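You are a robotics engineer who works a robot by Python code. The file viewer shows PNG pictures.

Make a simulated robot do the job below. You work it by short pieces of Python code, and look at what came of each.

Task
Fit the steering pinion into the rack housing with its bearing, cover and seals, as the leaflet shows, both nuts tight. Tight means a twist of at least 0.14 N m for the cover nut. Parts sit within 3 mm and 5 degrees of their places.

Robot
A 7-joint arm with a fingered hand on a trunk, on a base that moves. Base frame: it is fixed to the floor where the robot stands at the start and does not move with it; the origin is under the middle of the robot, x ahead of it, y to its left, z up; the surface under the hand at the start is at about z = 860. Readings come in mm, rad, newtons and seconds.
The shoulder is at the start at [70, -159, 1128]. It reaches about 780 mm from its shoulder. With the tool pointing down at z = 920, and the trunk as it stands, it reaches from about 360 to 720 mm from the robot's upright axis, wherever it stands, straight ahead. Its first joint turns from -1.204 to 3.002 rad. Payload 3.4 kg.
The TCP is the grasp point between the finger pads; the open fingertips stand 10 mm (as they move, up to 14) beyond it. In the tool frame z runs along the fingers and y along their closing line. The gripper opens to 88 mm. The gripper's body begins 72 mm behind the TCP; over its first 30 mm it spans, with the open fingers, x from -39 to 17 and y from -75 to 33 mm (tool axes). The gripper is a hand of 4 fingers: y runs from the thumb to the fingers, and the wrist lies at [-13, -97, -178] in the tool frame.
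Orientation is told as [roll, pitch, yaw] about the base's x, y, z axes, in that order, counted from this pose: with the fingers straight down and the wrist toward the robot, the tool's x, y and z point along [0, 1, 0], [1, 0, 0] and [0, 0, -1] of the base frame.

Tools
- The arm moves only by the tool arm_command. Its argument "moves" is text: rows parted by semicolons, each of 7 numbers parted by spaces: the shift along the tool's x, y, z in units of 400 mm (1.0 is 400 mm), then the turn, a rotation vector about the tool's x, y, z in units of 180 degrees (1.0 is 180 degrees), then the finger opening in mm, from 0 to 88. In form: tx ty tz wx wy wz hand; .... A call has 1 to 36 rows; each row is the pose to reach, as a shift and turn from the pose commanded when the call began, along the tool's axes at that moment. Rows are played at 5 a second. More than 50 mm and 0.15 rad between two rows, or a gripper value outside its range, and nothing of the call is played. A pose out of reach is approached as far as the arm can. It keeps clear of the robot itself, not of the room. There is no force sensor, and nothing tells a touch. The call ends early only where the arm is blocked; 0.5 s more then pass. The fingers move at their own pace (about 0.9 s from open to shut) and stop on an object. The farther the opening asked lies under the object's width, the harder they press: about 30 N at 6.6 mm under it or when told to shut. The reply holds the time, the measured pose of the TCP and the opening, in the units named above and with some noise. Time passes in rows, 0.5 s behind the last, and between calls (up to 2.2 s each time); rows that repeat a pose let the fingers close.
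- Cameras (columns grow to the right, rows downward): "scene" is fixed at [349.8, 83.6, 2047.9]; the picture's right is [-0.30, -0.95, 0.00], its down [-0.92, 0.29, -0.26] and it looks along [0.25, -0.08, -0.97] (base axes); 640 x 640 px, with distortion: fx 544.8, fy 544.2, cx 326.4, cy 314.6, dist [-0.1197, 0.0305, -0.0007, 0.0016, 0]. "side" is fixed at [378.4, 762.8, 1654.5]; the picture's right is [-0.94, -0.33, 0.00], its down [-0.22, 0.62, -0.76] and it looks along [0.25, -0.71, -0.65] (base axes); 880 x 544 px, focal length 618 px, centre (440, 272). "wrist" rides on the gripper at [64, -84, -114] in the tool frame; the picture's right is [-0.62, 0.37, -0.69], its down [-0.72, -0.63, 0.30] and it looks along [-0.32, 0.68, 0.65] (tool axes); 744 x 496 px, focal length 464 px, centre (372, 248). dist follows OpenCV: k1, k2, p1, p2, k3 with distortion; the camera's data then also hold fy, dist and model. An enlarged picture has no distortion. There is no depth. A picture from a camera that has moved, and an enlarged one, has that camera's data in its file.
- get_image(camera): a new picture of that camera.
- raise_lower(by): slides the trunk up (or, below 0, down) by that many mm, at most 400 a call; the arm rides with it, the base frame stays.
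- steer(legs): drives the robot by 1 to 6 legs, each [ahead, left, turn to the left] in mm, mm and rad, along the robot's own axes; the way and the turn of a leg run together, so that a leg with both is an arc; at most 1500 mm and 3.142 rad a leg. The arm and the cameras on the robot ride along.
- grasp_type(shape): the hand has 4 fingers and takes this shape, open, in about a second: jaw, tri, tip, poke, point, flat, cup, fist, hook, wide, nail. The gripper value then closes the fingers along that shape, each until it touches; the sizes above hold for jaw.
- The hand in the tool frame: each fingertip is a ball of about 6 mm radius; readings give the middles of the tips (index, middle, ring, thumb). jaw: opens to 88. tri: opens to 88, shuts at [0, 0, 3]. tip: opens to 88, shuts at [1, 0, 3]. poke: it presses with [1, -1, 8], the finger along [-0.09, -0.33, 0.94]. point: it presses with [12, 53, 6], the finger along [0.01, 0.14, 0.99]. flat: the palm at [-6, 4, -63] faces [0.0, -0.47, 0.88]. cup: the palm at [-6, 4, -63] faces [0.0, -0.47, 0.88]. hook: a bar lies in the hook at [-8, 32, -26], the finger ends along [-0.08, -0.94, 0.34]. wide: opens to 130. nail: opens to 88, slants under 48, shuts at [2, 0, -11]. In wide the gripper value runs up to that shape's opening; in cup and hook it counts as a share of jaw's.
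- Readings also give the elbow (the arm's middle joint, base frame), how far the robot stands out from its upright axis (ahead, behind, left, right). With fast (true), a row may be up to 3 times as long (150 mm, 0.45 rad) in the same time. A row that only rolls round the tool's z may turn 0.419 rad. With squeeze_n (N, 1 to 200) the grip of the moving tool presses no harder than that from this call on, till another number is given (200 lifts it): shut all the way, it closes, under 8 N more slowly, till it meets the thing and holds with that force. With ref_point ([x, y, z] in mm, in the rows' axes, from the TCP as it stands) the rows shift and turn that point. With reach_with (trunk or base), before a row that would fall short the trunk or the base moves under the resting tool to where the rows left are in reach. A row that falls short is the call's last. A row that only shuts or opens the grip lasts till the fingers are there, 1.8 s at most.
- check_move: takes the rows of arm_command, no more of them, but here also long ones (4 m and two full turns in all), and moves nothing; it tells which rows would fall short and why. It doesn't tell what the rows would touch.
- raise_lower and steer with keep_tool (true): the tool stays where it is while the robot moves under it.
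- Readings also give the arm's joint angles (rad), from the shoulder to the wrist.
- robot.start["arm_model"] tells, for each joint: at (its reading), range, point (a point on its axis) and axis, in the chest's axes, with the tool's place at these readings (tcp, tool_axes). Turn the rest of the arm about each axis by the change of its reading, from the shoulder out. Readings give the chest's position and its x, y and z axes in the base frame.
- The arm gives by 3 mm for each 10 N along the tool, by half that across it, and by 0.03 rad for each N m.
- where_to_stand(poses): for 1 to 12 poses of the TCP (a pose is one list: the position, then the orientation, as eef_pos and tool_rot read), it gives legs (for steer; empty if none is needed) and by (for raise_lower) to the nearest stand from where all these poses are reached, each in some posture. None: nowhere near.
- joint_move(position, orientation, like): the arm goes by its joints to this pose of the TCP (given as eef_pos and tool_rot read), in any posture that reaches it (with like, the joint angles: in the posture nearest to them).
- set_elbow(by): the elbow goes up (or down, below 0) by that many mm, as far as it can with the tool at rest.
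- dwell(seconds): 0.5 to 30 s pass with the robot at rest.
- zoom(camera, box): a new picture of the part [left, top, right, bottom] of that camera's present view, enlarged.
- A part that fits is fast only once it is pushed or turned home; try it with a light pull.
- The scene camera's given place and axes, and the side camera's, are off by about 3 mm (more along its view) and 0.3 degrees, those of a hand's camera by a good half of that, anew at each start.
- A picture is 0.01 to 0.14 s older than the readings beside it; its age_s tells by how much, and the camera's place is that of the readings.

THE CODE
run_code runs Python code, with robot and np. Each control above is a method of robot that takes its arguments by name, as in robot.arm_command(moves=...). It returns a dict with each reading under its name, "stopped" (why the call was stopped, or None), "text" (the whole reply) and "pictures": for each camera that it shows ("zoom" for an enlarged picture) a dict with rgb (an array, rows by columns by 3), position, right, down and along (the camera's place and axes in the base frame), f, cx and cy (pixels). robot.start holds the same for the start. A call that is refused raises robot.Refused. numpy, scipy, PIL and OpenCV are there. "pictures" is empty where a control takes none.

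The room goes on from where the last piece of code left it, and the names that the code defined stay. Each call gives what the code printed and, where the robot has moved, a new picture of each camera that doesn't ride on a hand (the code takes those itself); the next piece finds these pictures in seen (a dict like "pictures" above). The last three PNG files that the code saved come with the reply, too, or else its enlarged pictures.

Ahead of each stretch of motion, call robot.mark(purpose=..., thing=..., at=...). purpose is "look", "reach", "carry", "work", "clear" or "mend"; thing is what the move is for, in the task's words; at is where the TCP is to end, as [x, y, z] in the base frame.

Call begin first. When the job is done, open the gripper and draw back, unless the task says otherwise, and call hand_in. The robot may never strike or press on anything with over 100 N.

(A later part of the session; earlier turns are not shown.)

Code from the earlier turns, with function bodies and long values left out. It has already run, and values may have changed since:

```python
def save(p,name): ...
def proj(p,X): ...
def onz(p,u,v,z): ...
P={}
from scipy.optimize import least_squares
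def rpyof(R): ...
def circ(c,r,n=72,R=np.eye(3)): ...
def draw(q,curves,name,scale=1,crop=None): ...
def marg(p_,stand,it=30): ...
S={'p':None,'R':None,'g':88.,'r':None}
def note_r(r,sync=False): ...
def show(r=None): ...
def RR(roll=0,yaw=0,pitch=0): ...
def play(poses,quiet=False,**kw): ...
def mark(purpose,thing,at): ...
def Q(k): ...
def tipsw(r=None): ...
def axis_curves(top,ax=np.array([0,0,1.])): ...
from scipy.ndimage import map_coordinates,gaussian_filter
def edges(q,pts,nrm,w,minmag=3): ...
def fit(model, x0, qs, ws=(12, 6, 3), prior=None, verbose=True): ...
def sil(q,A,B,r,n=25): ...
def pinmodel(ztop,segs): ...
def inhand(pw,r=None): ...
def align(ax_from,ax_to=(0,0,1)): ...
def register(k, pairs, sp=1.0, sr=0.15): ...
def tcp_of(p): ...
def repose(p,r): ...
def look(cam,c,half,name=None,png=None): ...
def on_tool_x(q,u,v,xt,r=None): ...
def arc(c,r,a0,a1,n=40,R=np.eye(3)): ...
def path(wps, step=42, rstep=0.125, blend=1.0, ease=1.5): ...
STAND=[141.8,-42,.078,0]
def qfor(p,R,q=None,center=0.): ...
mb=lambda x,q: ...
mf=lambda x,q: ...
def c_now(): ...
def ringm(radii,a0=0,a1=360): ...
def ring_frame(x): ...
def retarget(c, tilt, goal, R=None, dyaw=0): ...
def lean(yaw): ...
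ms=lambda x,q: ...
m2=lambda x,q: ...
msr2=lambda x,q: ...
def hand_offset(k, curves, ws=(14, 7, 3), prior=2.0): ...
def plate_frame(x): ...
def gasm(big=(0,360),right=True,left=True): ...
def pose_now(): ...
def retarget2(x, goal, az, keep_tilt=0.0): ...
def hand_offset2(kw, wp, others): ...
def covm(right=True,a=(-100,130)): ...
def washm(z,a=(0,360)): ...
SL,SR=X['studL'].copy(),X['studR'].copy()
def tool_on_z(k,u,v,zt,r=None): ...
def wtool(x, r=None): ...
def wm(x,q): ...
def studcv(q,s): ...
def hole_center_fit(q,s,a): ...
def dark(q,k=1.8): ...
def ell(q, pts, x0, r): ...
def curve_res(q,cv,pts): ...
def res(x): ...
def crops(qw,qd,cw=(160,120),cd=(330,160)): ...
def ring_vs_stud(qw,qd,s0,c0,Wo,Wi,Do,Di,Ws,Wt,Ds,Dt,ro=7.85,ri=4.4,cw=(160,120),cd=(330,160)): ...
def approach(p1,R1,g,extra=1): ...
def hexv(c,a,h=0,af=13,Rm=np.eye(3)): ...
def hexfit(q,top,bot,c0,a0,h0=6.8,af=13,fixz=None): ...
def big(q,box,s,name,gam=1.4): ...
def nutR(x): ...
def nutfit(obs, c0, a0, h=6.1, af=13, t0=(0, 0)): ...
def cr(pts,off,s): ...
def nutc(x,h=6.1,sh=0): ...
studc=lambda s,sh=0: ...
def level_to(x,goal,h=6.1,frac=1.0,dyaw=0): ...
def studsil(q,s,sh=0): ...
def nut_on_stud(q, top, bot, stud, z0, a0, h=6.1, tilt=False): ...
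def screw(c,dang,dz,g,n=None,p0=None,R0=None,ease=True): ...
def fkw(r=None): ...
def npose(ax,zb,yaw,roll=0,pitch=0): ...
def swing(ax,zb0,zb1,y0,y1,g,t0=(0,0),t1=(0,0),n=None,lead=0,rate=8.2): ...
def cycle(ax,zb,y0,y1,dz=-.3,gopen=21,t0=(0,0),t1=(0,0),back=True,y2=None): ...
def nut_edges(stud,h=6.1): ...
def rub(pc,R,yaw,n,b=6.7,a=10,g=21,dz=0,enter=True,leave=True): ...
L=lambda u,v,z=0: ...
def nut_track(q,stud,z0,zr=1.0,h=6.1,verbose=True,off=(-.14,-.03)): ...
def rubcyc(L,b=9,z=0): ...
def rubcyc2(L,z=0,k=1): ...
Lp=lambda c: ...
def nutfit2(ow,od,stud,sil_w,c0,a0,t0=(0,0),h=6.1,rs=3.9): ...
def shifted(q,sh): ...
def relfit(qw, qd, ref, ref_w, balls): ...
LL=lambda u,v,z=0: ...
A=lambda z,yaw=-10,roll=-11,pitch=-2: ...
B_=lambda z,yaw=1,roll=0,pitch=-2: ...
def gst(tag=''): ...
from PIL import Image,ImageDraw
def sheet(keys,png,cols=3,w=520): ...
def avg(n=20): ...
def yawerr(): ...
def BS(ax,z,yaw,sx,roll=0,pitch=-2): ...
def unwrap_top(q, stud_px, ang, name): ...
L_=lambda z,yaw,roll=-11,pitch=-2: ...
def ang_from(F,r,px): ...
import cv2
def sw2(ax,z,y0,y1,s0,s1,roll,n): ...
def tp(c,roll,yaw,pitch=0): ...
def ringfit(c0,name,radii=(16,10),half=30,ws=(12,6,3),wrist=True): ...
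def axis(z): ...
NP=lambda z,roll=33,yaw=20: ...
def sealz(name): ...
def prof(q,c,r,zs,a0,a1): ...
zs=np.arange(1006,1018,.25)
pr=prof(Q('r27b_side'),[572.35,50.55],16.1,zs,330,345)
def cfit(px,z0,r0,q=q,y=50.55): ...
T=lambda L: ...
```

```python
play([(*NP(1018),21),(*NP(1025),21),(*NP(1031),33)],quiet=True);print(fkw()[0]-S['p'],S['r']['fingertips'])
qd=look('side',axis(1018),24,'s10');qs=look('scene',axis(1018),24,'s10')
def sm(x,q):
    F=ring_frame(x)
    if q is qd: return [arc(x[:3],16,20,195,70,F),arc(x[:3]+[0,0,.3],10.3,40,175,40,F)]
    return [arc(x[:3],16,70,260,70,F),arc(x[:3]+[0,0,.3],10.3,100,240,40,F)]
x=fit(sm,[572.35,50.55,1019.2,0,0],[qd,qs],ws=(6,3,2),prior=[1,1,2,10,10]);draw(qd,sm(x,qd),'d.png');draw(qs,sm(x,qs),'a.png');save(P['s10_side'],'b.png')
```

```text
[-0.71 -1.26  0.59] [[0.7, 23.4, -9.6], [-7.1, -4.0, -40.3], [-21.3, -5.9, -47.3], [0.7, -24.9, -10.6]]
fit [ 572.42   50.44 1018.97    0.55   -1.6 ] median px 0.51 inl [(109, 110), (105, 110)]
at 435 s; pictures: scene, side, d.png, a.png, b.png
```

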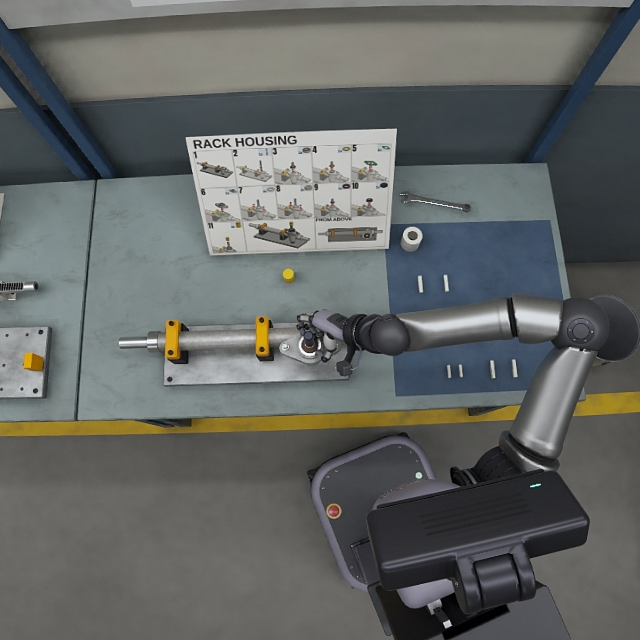

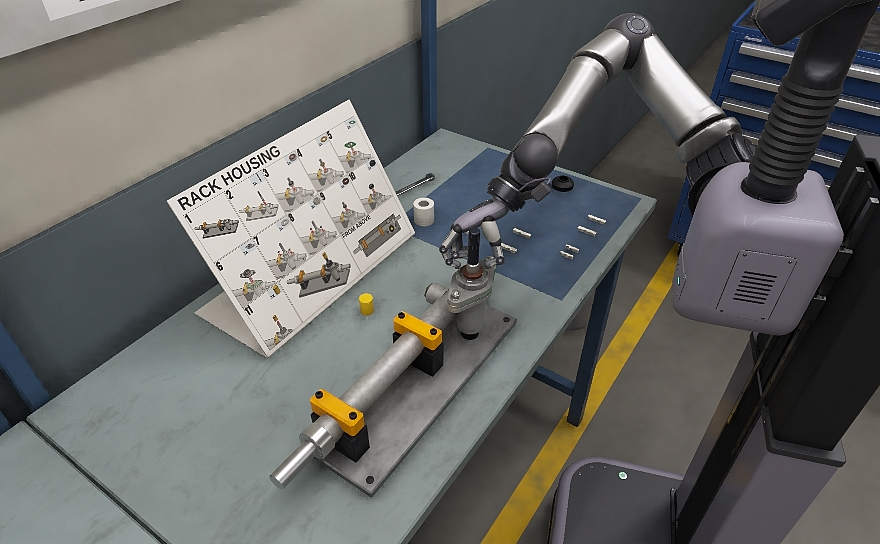

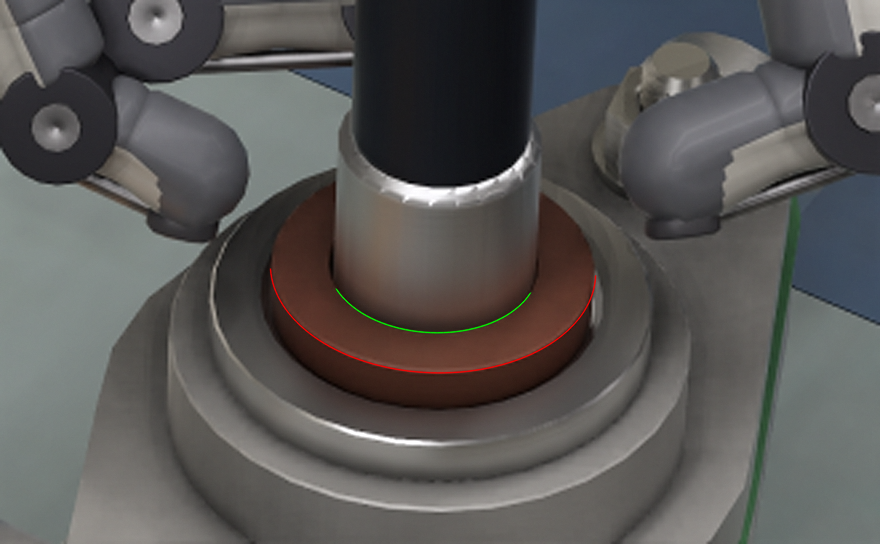

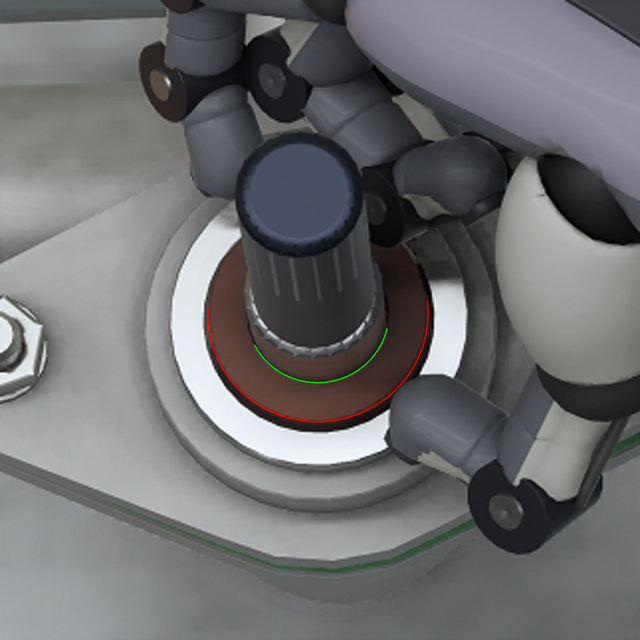

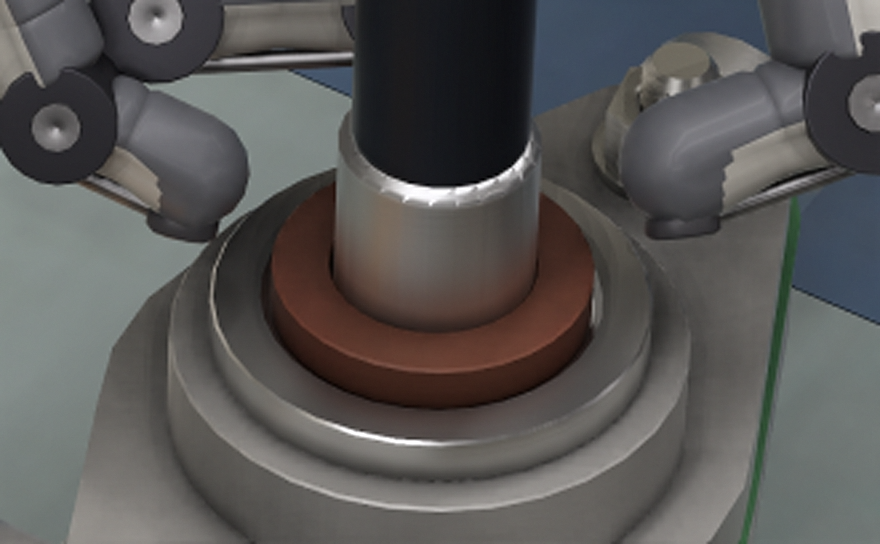

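```python
mark('work','oil seal',NP(1026)[0])
play([(*NP(1026),33),(*NP(1022.3),33),(*NP(1022.3),0)],quiet=True,squeeze_n=10);print(fkw()[0]-S['p'],S['r']['fingertips'],S['r']['gripper_width'])
save(look('side',axis(1018),24,'s11'),'a.png')
play([(*NP(1024),0),(*NP(1025.5),0)],quiet=True);print(fkw()[0]-S['p'],S['r']['fingertips'],S['r']['gripper_width'])
sealz('s12')
```

```text
[-0.8  -1.68  0.62] [[1.9, 17.4, -11.5], [-7.2, -3.3, -42.1], [-20.7, -6.6, -48.5], [1.0, -20.0, -12.1]] 25.2
[-1.44 -1.1   0.29] [[1.7, 18.1, -10.4], [-7.1, -3.1, -47.8], [-21.5, -6.1, -52.9], [0.8, -20.6, -11.4]] 22.8
fit [ 572.38   50.55 1019.11] median px 0.01 inl [(40, 40)]
at 437 s; pictures: scene, side, a.png, d.png
```

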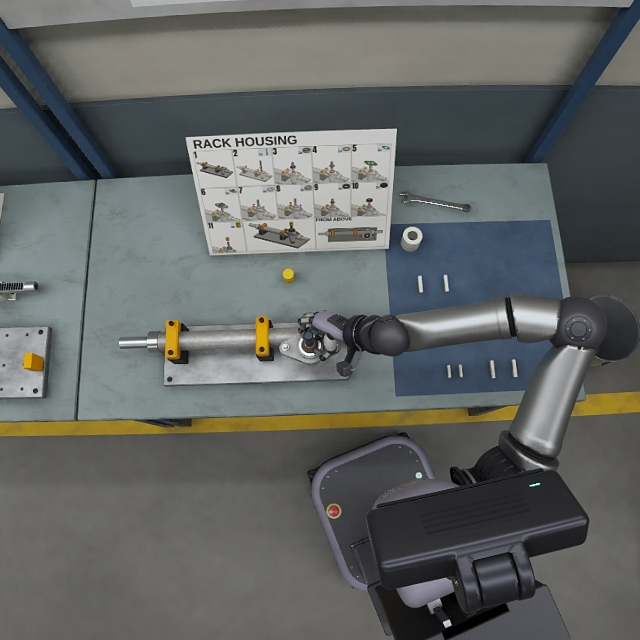

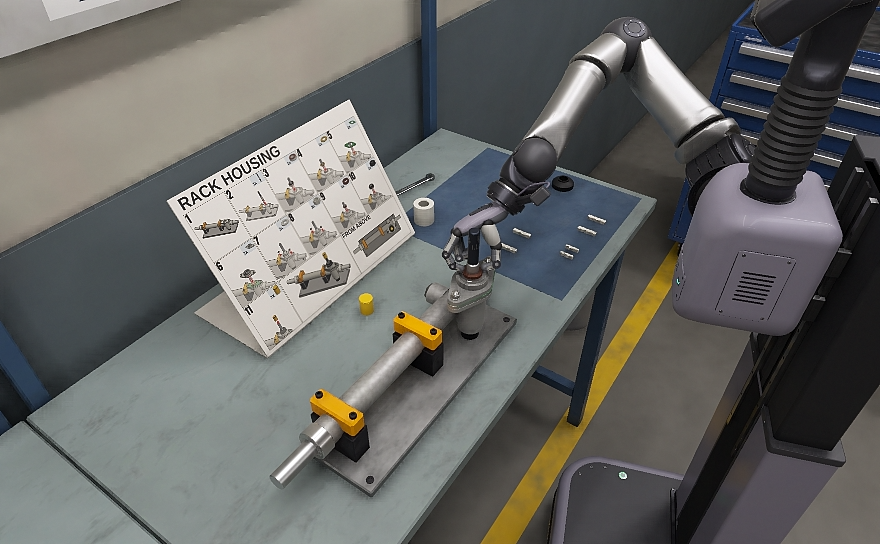

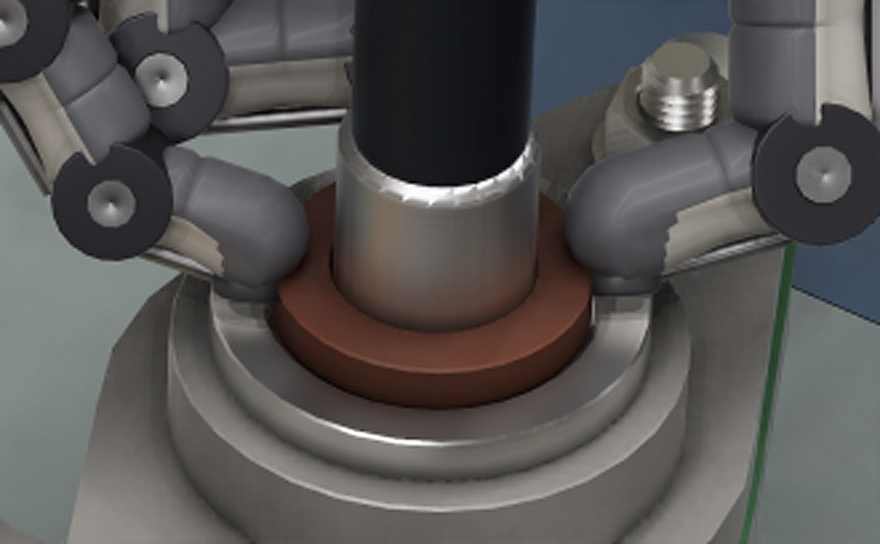

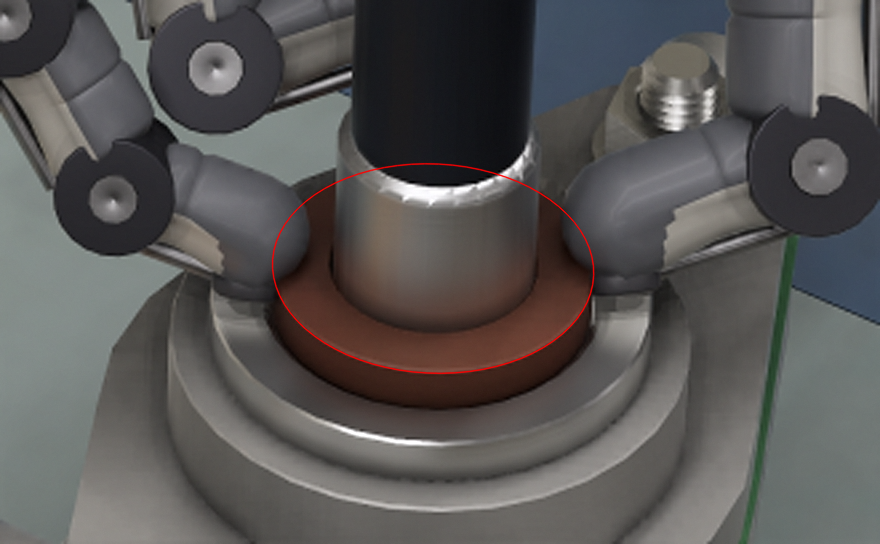

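```python
BOOT=np.array([512.1,-483.6,884.])
qs=look('scene',BOOT-[0,0,10],32,'bo0');qd=look('side',BOOT-[0,0,10],38,'bo0')
def gam(q,g=.45):
    p=dict(q);p['rgb']=(255*(q['rgb']/255.)**g).astype(np.uint8);return p
cs=[circ(BOOT,13.5),circ(BOOT,10.3),circ(BOOT-[0,0,20.8],26),circ(BOOT-[0,0,11],26)]
draw(gam(qs),cs,'a.png');draw(gam(qd),cs,'d.png');save(gam(qd),'b.png')
```

```text
at 437 s; pictures: a.png, d.png, b.png
```

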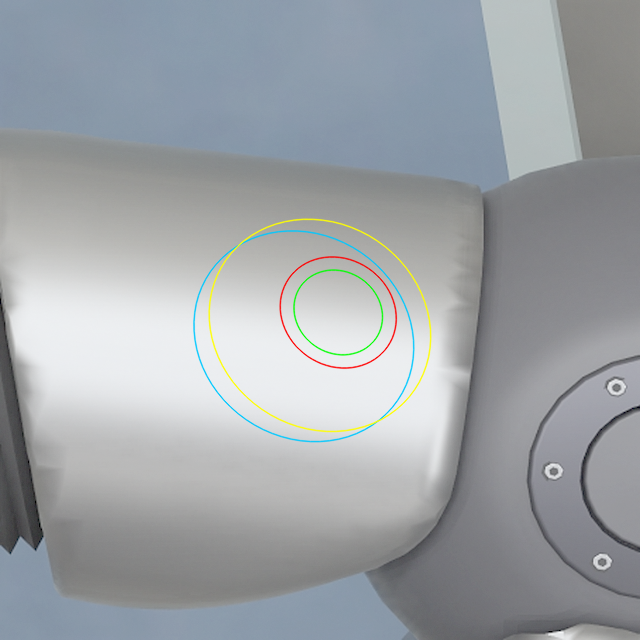

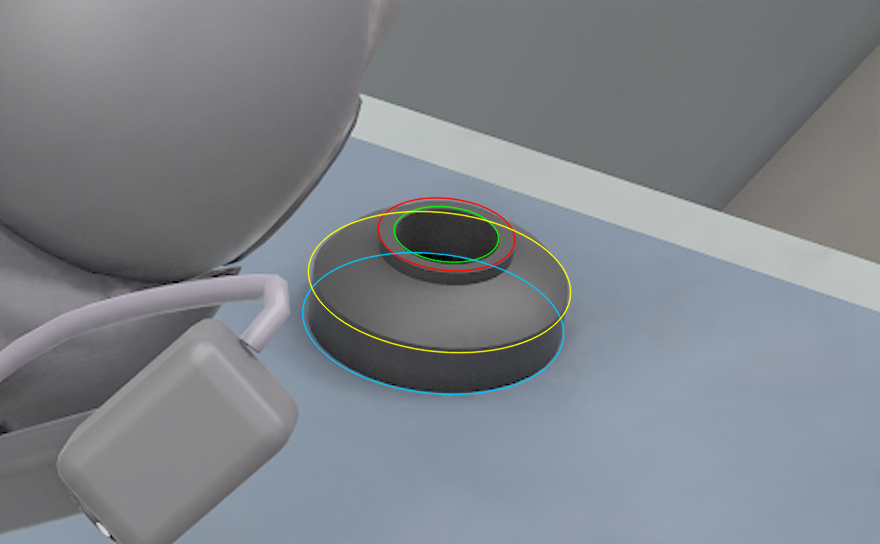

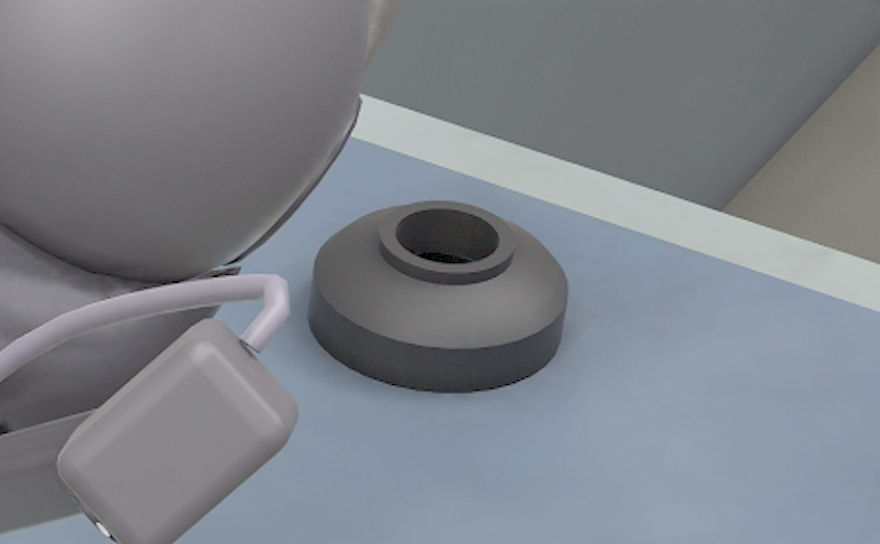

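```python
pg,Rg=tp([*BOOT[:2],869.3],31,-45);print('margin',marg(np.r_[pg,rpyof(Rg)],STAND))
mark('clear','oil seal',NP(1060)[0]+np.array([.34,-.94,0])*50)
d=np.array([.34,-.94,0]);p0=NP(1025.5)[0]
ps=[(p0,S['R'],50),(p0+[0,0,6],S['R'],50)]
sp,sR,sg=S['p'],S['R'],S['g'];S['p'],S['R'],S['g']=ps[-1]
ps+=path([(p0+d*6+[0,0,25],None,None,25),(p0+d*70+[0,0,45],RR(33,14),None),(pg+[10,60,120],RR(31,-38),None),(pg+[0,0,32],Rg,None,32)],step=44,blend=1.5,ease=1.5)
S['p'],S['R'],S['g']=sp,sR,sg
print(len(ps),[np.round(p).tolist() for p,R,g in ps[:7]])
mark('reach','dust boot',pg)
play(ps,quiet=True,squeeze_n=30)
r=robot.grasp_type(shape='tip');S['g']=88;note_r(r);show()
qw=look('wrist',BOOT-[0,0,8],100,'bo1');qs=look('scene',BOOT,45,'bo1');qd=look('side',BOOT,50,'bo1');tw=tipsw()
cs=[circ(BOOT-[0,0,.6],13.3),circ(BOOT-[0,0,.6],10.2),circ(BOOT-[0,0,10.6],25.5),tw[0],tw[3]]
draw(gam(qw),cs,'w.png');draw(gam(qs),cs,'a.png');draw(gam(qd),cs,'d.png')
```

```text
margin 0.401740203342309
19 [[572.0, 55.0, 1015.0], [572.0, 55.0, 1021.0], [573.0, 52.0, 1028.0], [581.0, 31.0, 1045.0], [592.0, -8.0, 1056.0], [589.0, -49.0, 1053.0], [582.0, -92.0, 1046.0]]
t 444.1 pos [ 512.3 -486.7  903.7] rpy deg [ 30.94  -0.06 -44.86] w 76.4 stopped None | err [ 1.02 -1.29 -0.1 ] [-0.08  0.    0.14]
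   tips [[-0.5, 48.0, 2.0], [-7.7, -2.9, -39.9], [-20.6, -6.3, -47.0], [1.0, -49.2, 2.4]] q [2.169, 2.403, 1.1, 2.077, 1.164, 0.922, -2.351]
at 445 s; pictures: scene, side, w.png, a.png, d.png
```

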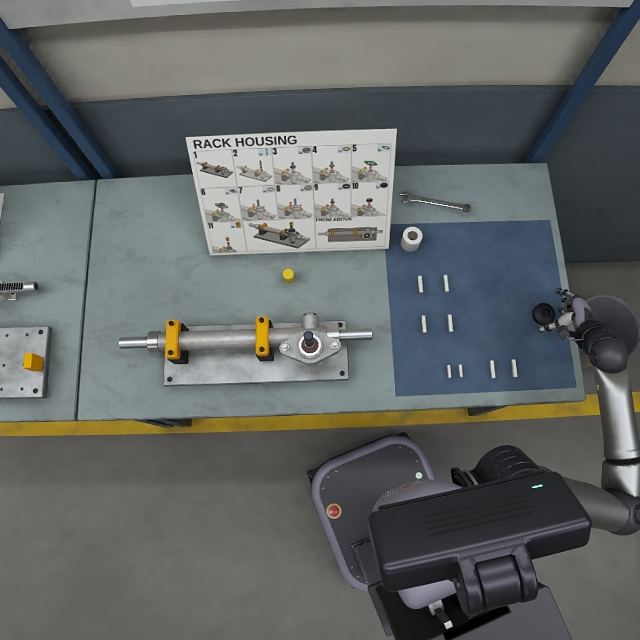

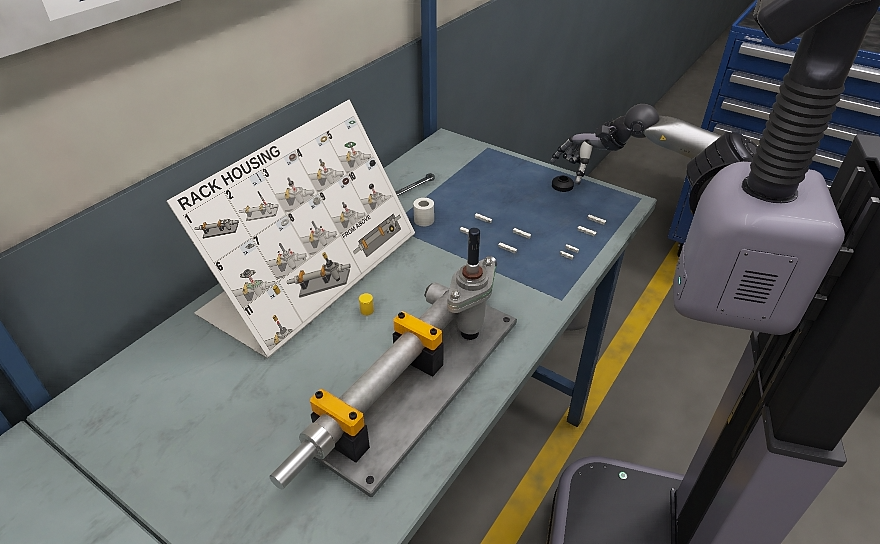

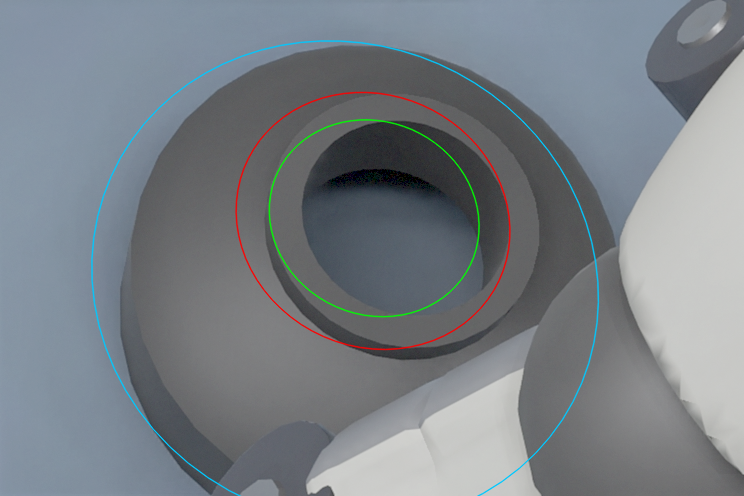

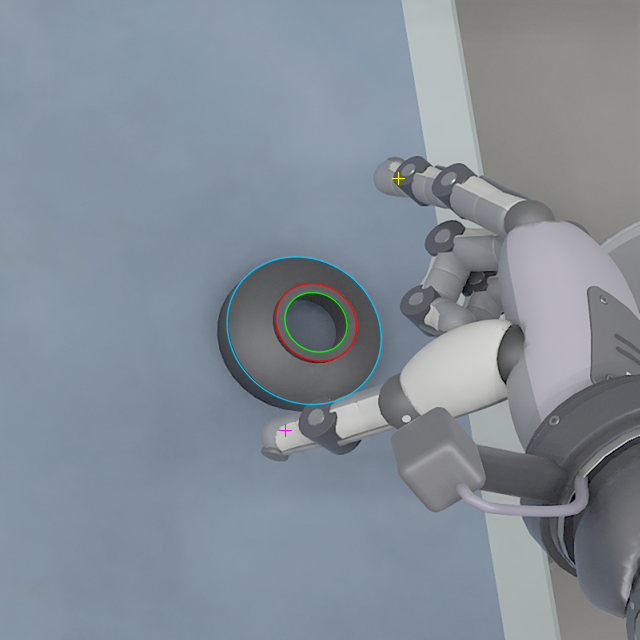

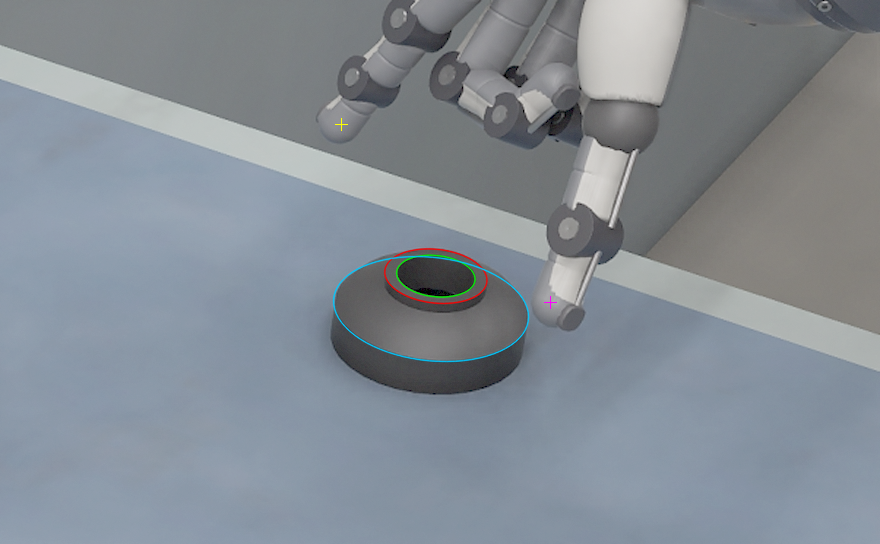

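```python
BT=BOOT-[0,0,.6]
o1=hand_offset('bo1_wrist',[circ(BT,13.3),circ(BT,10.2)],ws=(36,14,6,3)) if False else None
qg=gam(qw);o1=fit(lambda x,q:[circ(BT-x,10.2),arc(BT-x,13.3,60,250,40,np.eye(3))],np.array([2,2,0.]),[qg],ws=(14,7,3),prior=[1,1,1])
u,v=proj(qw,BT-o1);print(u,v)
off2=hand_offset2('bo1_wrist',[(BT,u,v)],[('bo1_side',0,339,121),('bo1_side',3,554,301),('bo1_scene',0,392,177),('bo1_scene',3,280,431)])
pt=(tw[0]+tw[3])/2+off2;print('pinch true',pt,'cmd',S['p']+S['R']@np.array([.25,-.6,2.2]))
def nuts(tag):
    a=look('side',SL,22,tag+'L');nut_track(a,SL,1006.85,zr=.15,off=(-.15,0));b=look('side',SR,22,tag+'R');nut_track(b,SR,1006.95,zr=.15)
    Image.fromarray(np.hstack([a['rgb'][170:480,290:590],b['rgb'][170:480,290:590]])).save('n.png')
nuts('z1');sealz('s13')
```

```text
fit [0.46 3.22 0.66] median px 0.19 inl [(111, 113)]
406.8916296784654 214.35514018226644
offset [-0.46  4.07  2.97] [-0.4   0.5   1.43  0.78 -1.6   0.1  -0.45  1.66 -1.01  1.39]
pinch true [ 512.37 -481.26  904.91] cmd [ 511.81 -484.03  902.05]
z 1006.83 ang 39.0 score 2.32
z 1006.97 ang 27.5 score 2.88
fit [ 572.38   50.55 1019.11] median px 0.02 inl [(40, 40)]
at 448 s; pictures: n.png, d.png
```

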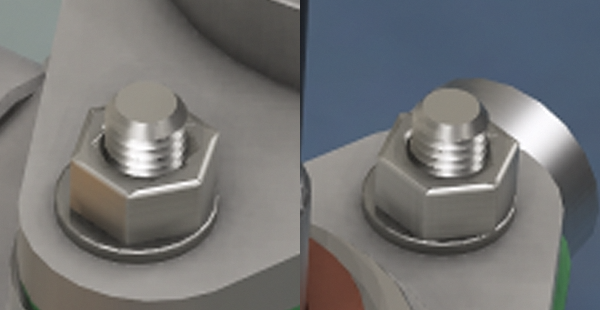

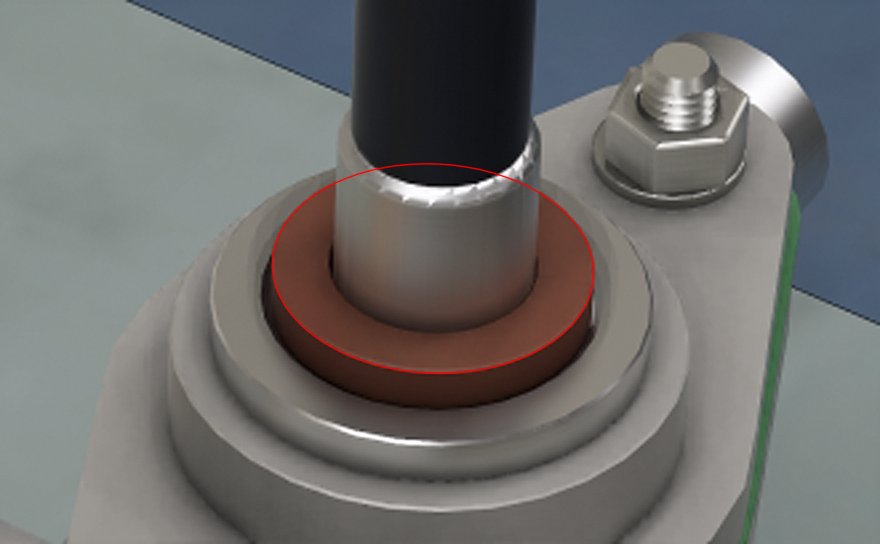

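```python
def top_ang(q,stud,verbose=False):
    g=gaussian_filter(q['rgb'].astype(float).mean(2),.8);gx,gy=np.gradient(g,axis=1),np.gradient(g,axis=0);best=None
    s=np.linspace(.15,.85,10)[:,None]
    for dx in np.arange(-.6,.61,.3):
      for dy in np.arange(-.6,.61,.3):
        for a in np.arange(0,60,1.):
            T=hexv(np.r_[stud[:2]+[dx,dy],1006.8],a,0,12.8)[:6];A_=proj(q,T);B2=np.roll(A_,-1,0);t=B2-A_;t/=np.linalg.norm(t,axis=1)[:,None]
            Pp=A_[:,None]+(B2-A_)[:,None]*s[None];xy=[Pp[...,1]-.5,Pp[...,0]-.5]
            v=np.abs(map_coordinates(gx,xy,order=1)*(-t[:,1:2])+map_coordinates(gy,xy,order=1)*t[:,0:1]);sc=np.sqrt(v).mean()
            if best is None or sc>best[0]: best=(round(sc,2),a,round(dx,1),round(dy,1))
    return best
look('scene',axis(1018),30,'z1');ims=[]
for k in ('s4','s5','s6','s7','s8','z1'):
    q=Q(k+'_scene');print(k,top_ang(q,SL));u=proj(q,SL-[0,0,6]).astype(int)
    ims.append(cv2.resize(np.pad(q['rgb'],((60,60),(60,60),(0,0)))[u[1]:u[1]+120,u[0]:u[0]+120],None,fx=2.2,fy=2.2,interpolation=cv2.INTER_CUBIC))
Image.fromarray(np.hstack(ims)).save('a.png')
```

```text
s4 (np.float64(5.68), np.float64(32.0), np.float64(-0.6), np.float64(0.6))
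s5 (np.float64(5.62), np.float64(33.0), np.float64(-0.6), np.float64(0.6))
s6 (np.float64(5.62), np.float64(33.0), np.float64(-0.6), np.float64(0.6))
s7 (np.float64(5.61), np.float64(33.0), np.float64(-0.6), np.float64(0.6))
s8 (np.float64(5.6), np.float64(33.0), np.float64(-0.6), np.float64(0.6))
z1 (np.float64(5.51), np.float64(35.0), np.float64(-0.6), np.float64(0.6))
at 450 s; pictures: a.png
```

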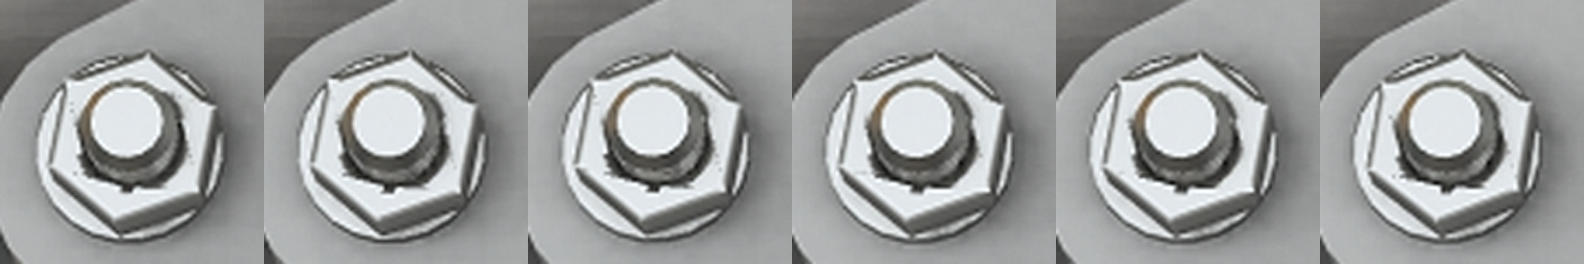

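```python
NT=[]
def ledge(tag=None):
    q=look('side',SL,22,'tmpL');g=gaussian_filter(q['rgb'].astype(float),(2,1,0))
    As=np.arange(10,56,.1);sc=[]
    gx=np.gradient(g,axis=1)
    for a in As:
        c=SL[:2]+[-.15,0]+7.5*np.array([np.cos(np.radians(a+60)),np.sin(np.radians(a+60))]);u=proj(q,np.array([[*c,z] for z in np.linspace(1002,1005.5,10)]))
        sc.append(np.linalg.norm([map_coordinates(gx[...,k],[u[:,1]-.5,u[:,0]-.5],order=3).mean() for k in range(3)]))
    a=As[int(np.argmax(sc))];NT.append((S['r']['t'],a));print('left corner edge %.1f (%.1f)'%(a,max(sc)));return a
ledge()
pg,Rg=tp([511.55,-486.35,866.8],31,-45)
play([(pg+[0,0,28],Rg,68),(pg+[0,0,17],Rg,68),(pg+[0,0,8],Rg,68),(pg+[0,0,2],Rg,68),(pg,Rg,68),(pg,Rg,0)],squeeze_n=8)
print(fkw()[0]-S['p'],np.round(tipsw()[[0,3]],1));ledge()
save(gam(look('wrist',BOOT-[0,0,8],100,'bo2')),'w.png');save(gam(look('side',BOOT-[0,0,8],42,'bo2')),'d.png');save(gam(look('scene',BOOT,40,'bo2')),'a.png')
```

```text
left corner edge 33.5 (4.5)
t 456.7 pos [ 511.2 -487.4  868.5] rpy deg [ 31.17  -0.23 -44.92] w 52.4 stopped None | err [ 0.47  0.76 -0.8 ] [-0.04 -0.28  0.08]
   tips [[1.6, 32.9, 2.8], [-7.7, -2.9, -39.9], [-21.5, -5.4, -46.0], [2.5, -34.2, 2.1]] q [2.119, 2.389, 1.016, 2.026, 1.15, 0.784, -2.354]
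[ 2.3  -0.7   2.54] [[ 536.5 -508.6  867.1]
 [ 489.3 -461.   867.9]]
left corner edge 33.6 (4.6)
at 457 s; pictures: scene, side, w.png, d.png, a.png
```

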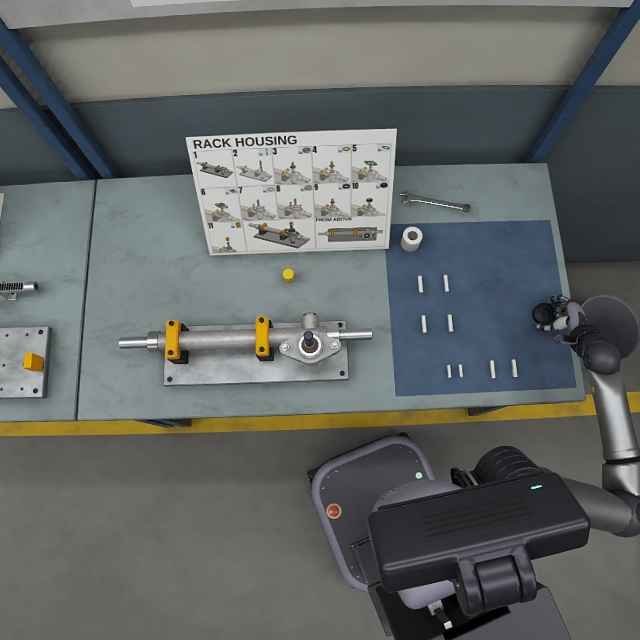

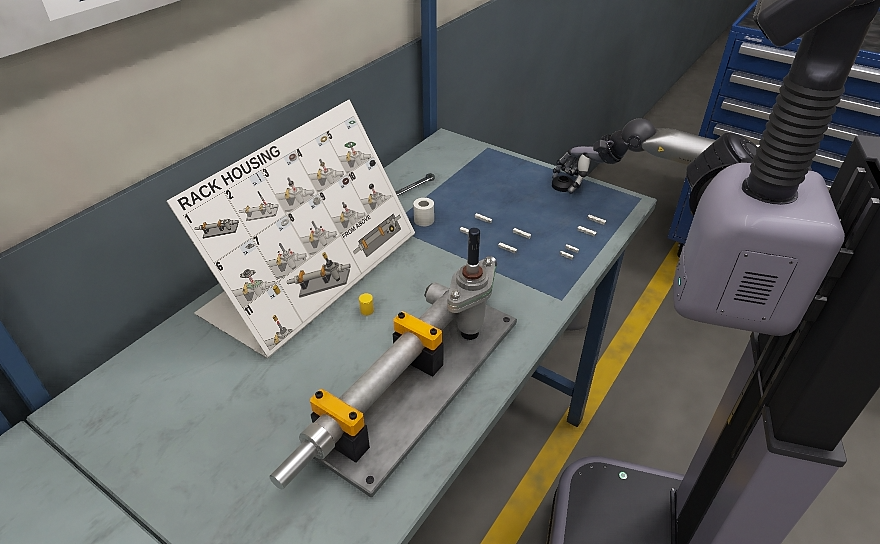

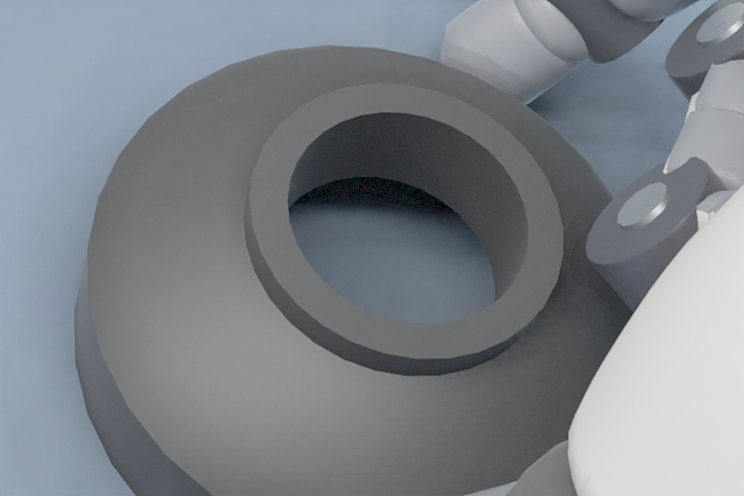

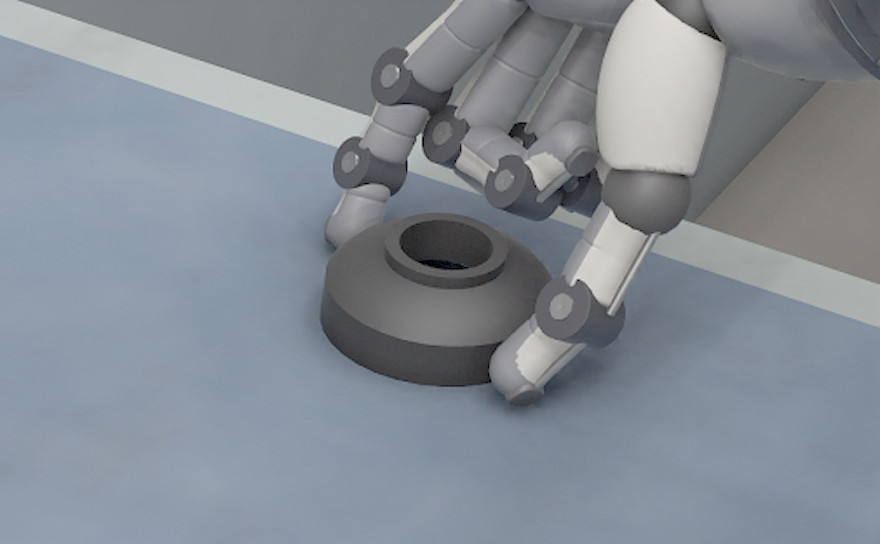

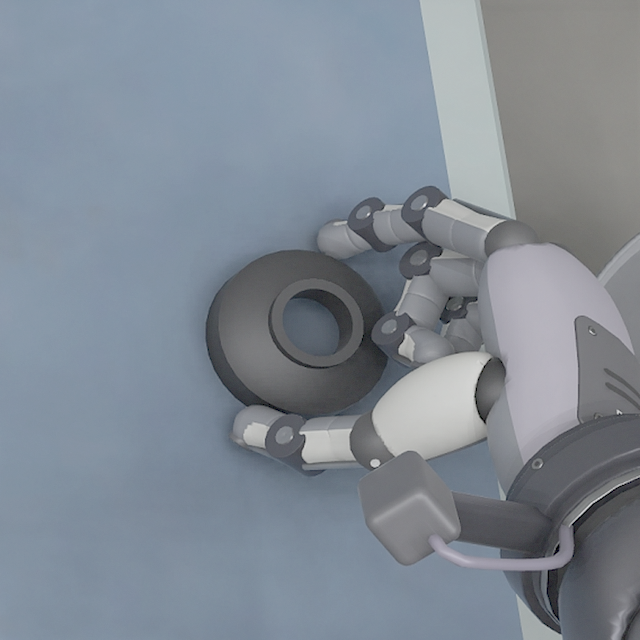

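```python
play([(pg+[0,0,1.6],Rg,0),(pg+[0,0,1.6],Rg,0),(pg+[0,0,1.6],Rg,0)],squeeze_n=10)
print(fkw()[0]-S['p'],np.round(tipsw()[[0,3]],1))
save(gam(look('side',BOOT-[0,0,8],42,'bo3')),'d.png');save(gam(look('scene',BOOT,40,'bo3')),'a.png')
```

```text
t 457.9 pos [ 512.3 -487.8  870. ] rpy deg [ 31.17  -0.11 -44.92] w 43.9 stopped None | err [ 1.57  0.36 -0.9 ] [ 0.04 -0.2   0.08]
   tips [[-0.4, 28.4, 3.5], [-6.6, -2.7, -46.4], [-20.6, -5.6, -50.3], [0.9, -29.7, 3.0]] q [2.117, 2.391, 1.019, 2.028, 1.15, 0.789, -2.353]
[ 1.05 -0.85  0.9 ] [[ 533.5 -506.8  866.9]
 [ 492.9 -465.2  867.8]]
at 458 s; pictures: scene, side, d.png, a.png
```

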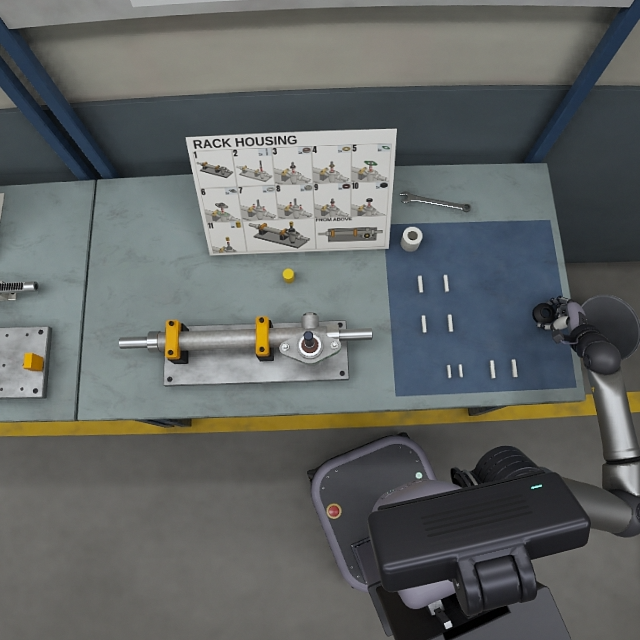

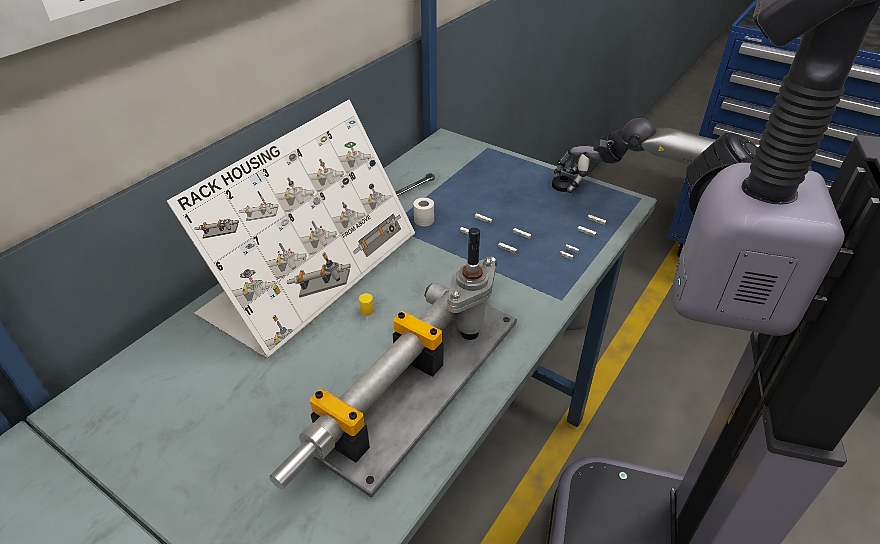

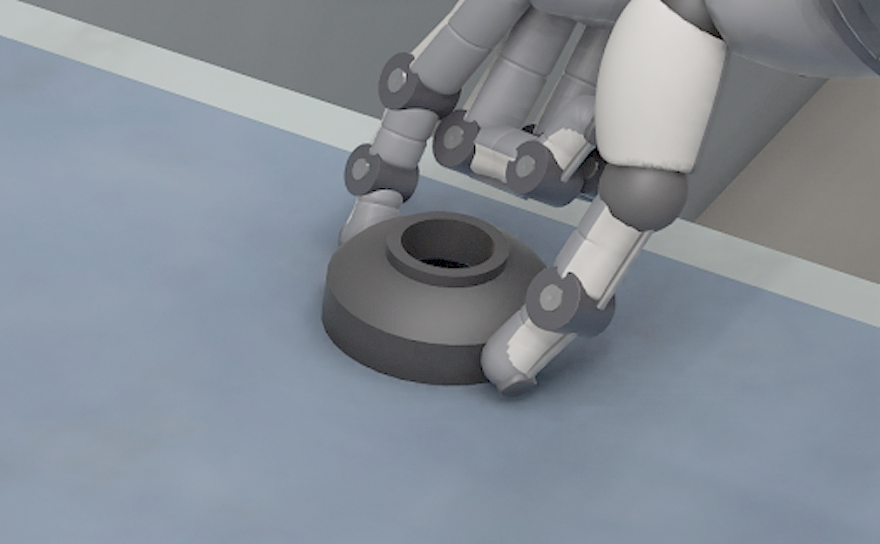

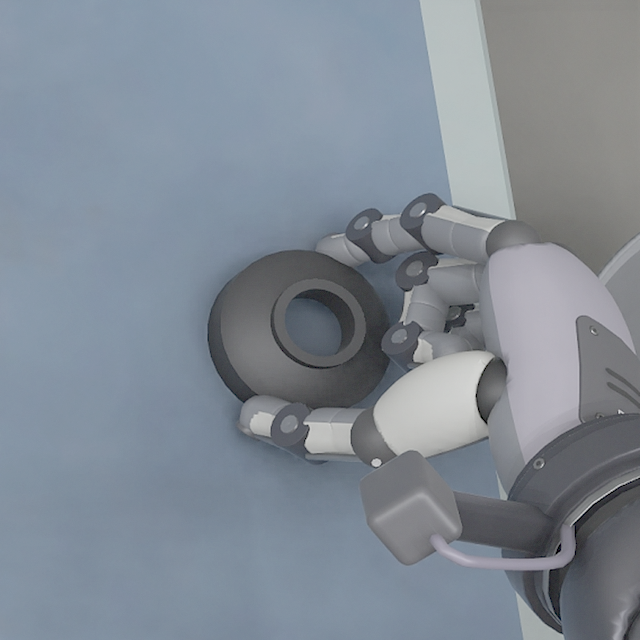

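```python
mark('carry','dust boot',tp([572.3,50.5,1018],31,20)[0])
p0=S['p'].copy()
play([(p0+[0,0,5],Rg,0),(p0+[0,0,15],Rg,0),(p0+[0,1,30],Rg,0),(p0+[1,4,45],Rg,0)],squeeze_n=8)
def bootm(x,q):
    F=ring_frame(x);az=np.degrees(np.arctan2(*(q['position']-x[:3])[1::-1]))
    cs=[circ(x[:3],10.2,60,F),circ(x[:3],13.3,60,F)]
    side=q['position'][2]<1700
    if side: cs+=[arc(x[:3]-10*F[:,2],25.5,az-60,az+60,40,F),arc(x[:3]-20.2*F[:,2],25.5,az-60,az+60,40,F)]
    else: cs+=[arc(x[:3]-10*F[:,2],25.5,az+100,az+260,40,F),arc(x[:3]-20.2*F[:,2],25.5,az-70,az+70,40,F)]
    return cs
def bootfit(c0,name,half=38,ws=(12,6,3)):
    qd=gam(look('side',c0-[0,0,8],half,name));qs=gam(look('scene',c0-[0,0,8],half,name))
    x=fit(bootm,np.r_[c0,0,0],[qd,qs],ws=ws,prior=[3,3,3,10,10]);draw(qd,bootm(x,qd),'d.png');draw(qs,bootm(x,qs),'a.png');return x
x=bootfit(BT+S['p']-p0+[0,-.5,0],'bo4');PART=S['R'].T@(x[:3]-S['p']-[.56,2.77,2.86]);print(PART,inhand(x[:3]));ledge()
```

```text
t 459.3 pos [ 512.9 -484.4  914.1] rpy deg [ 31.11  -0.11 -44.92] w 44.5 stopped None | err [ 1.17 -0.24 -1.8 ] [-0.   -0.16  0.08]
   tips [[0.0, 26.8, 3.2], [-6.8, -1.9, -49.5], [-20.8, -3.8, -54.9], [0.3, -30.0, 2.7]] q [2.086, 2.367, 1.157, 2.093, 1.201, 0.897, -2.306]
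fit [ 512.59 -480.13  927.92   -1.5     0.09] median px 0.46 inl [(186, 202), (192, 202)]
[ 5.66 -0.68 -7.28] [  9.55  -3.2  -10.38]
left corner edge 33.6 (4.7)
at 459 s; pictures: scene, side, d.png, a.png
```

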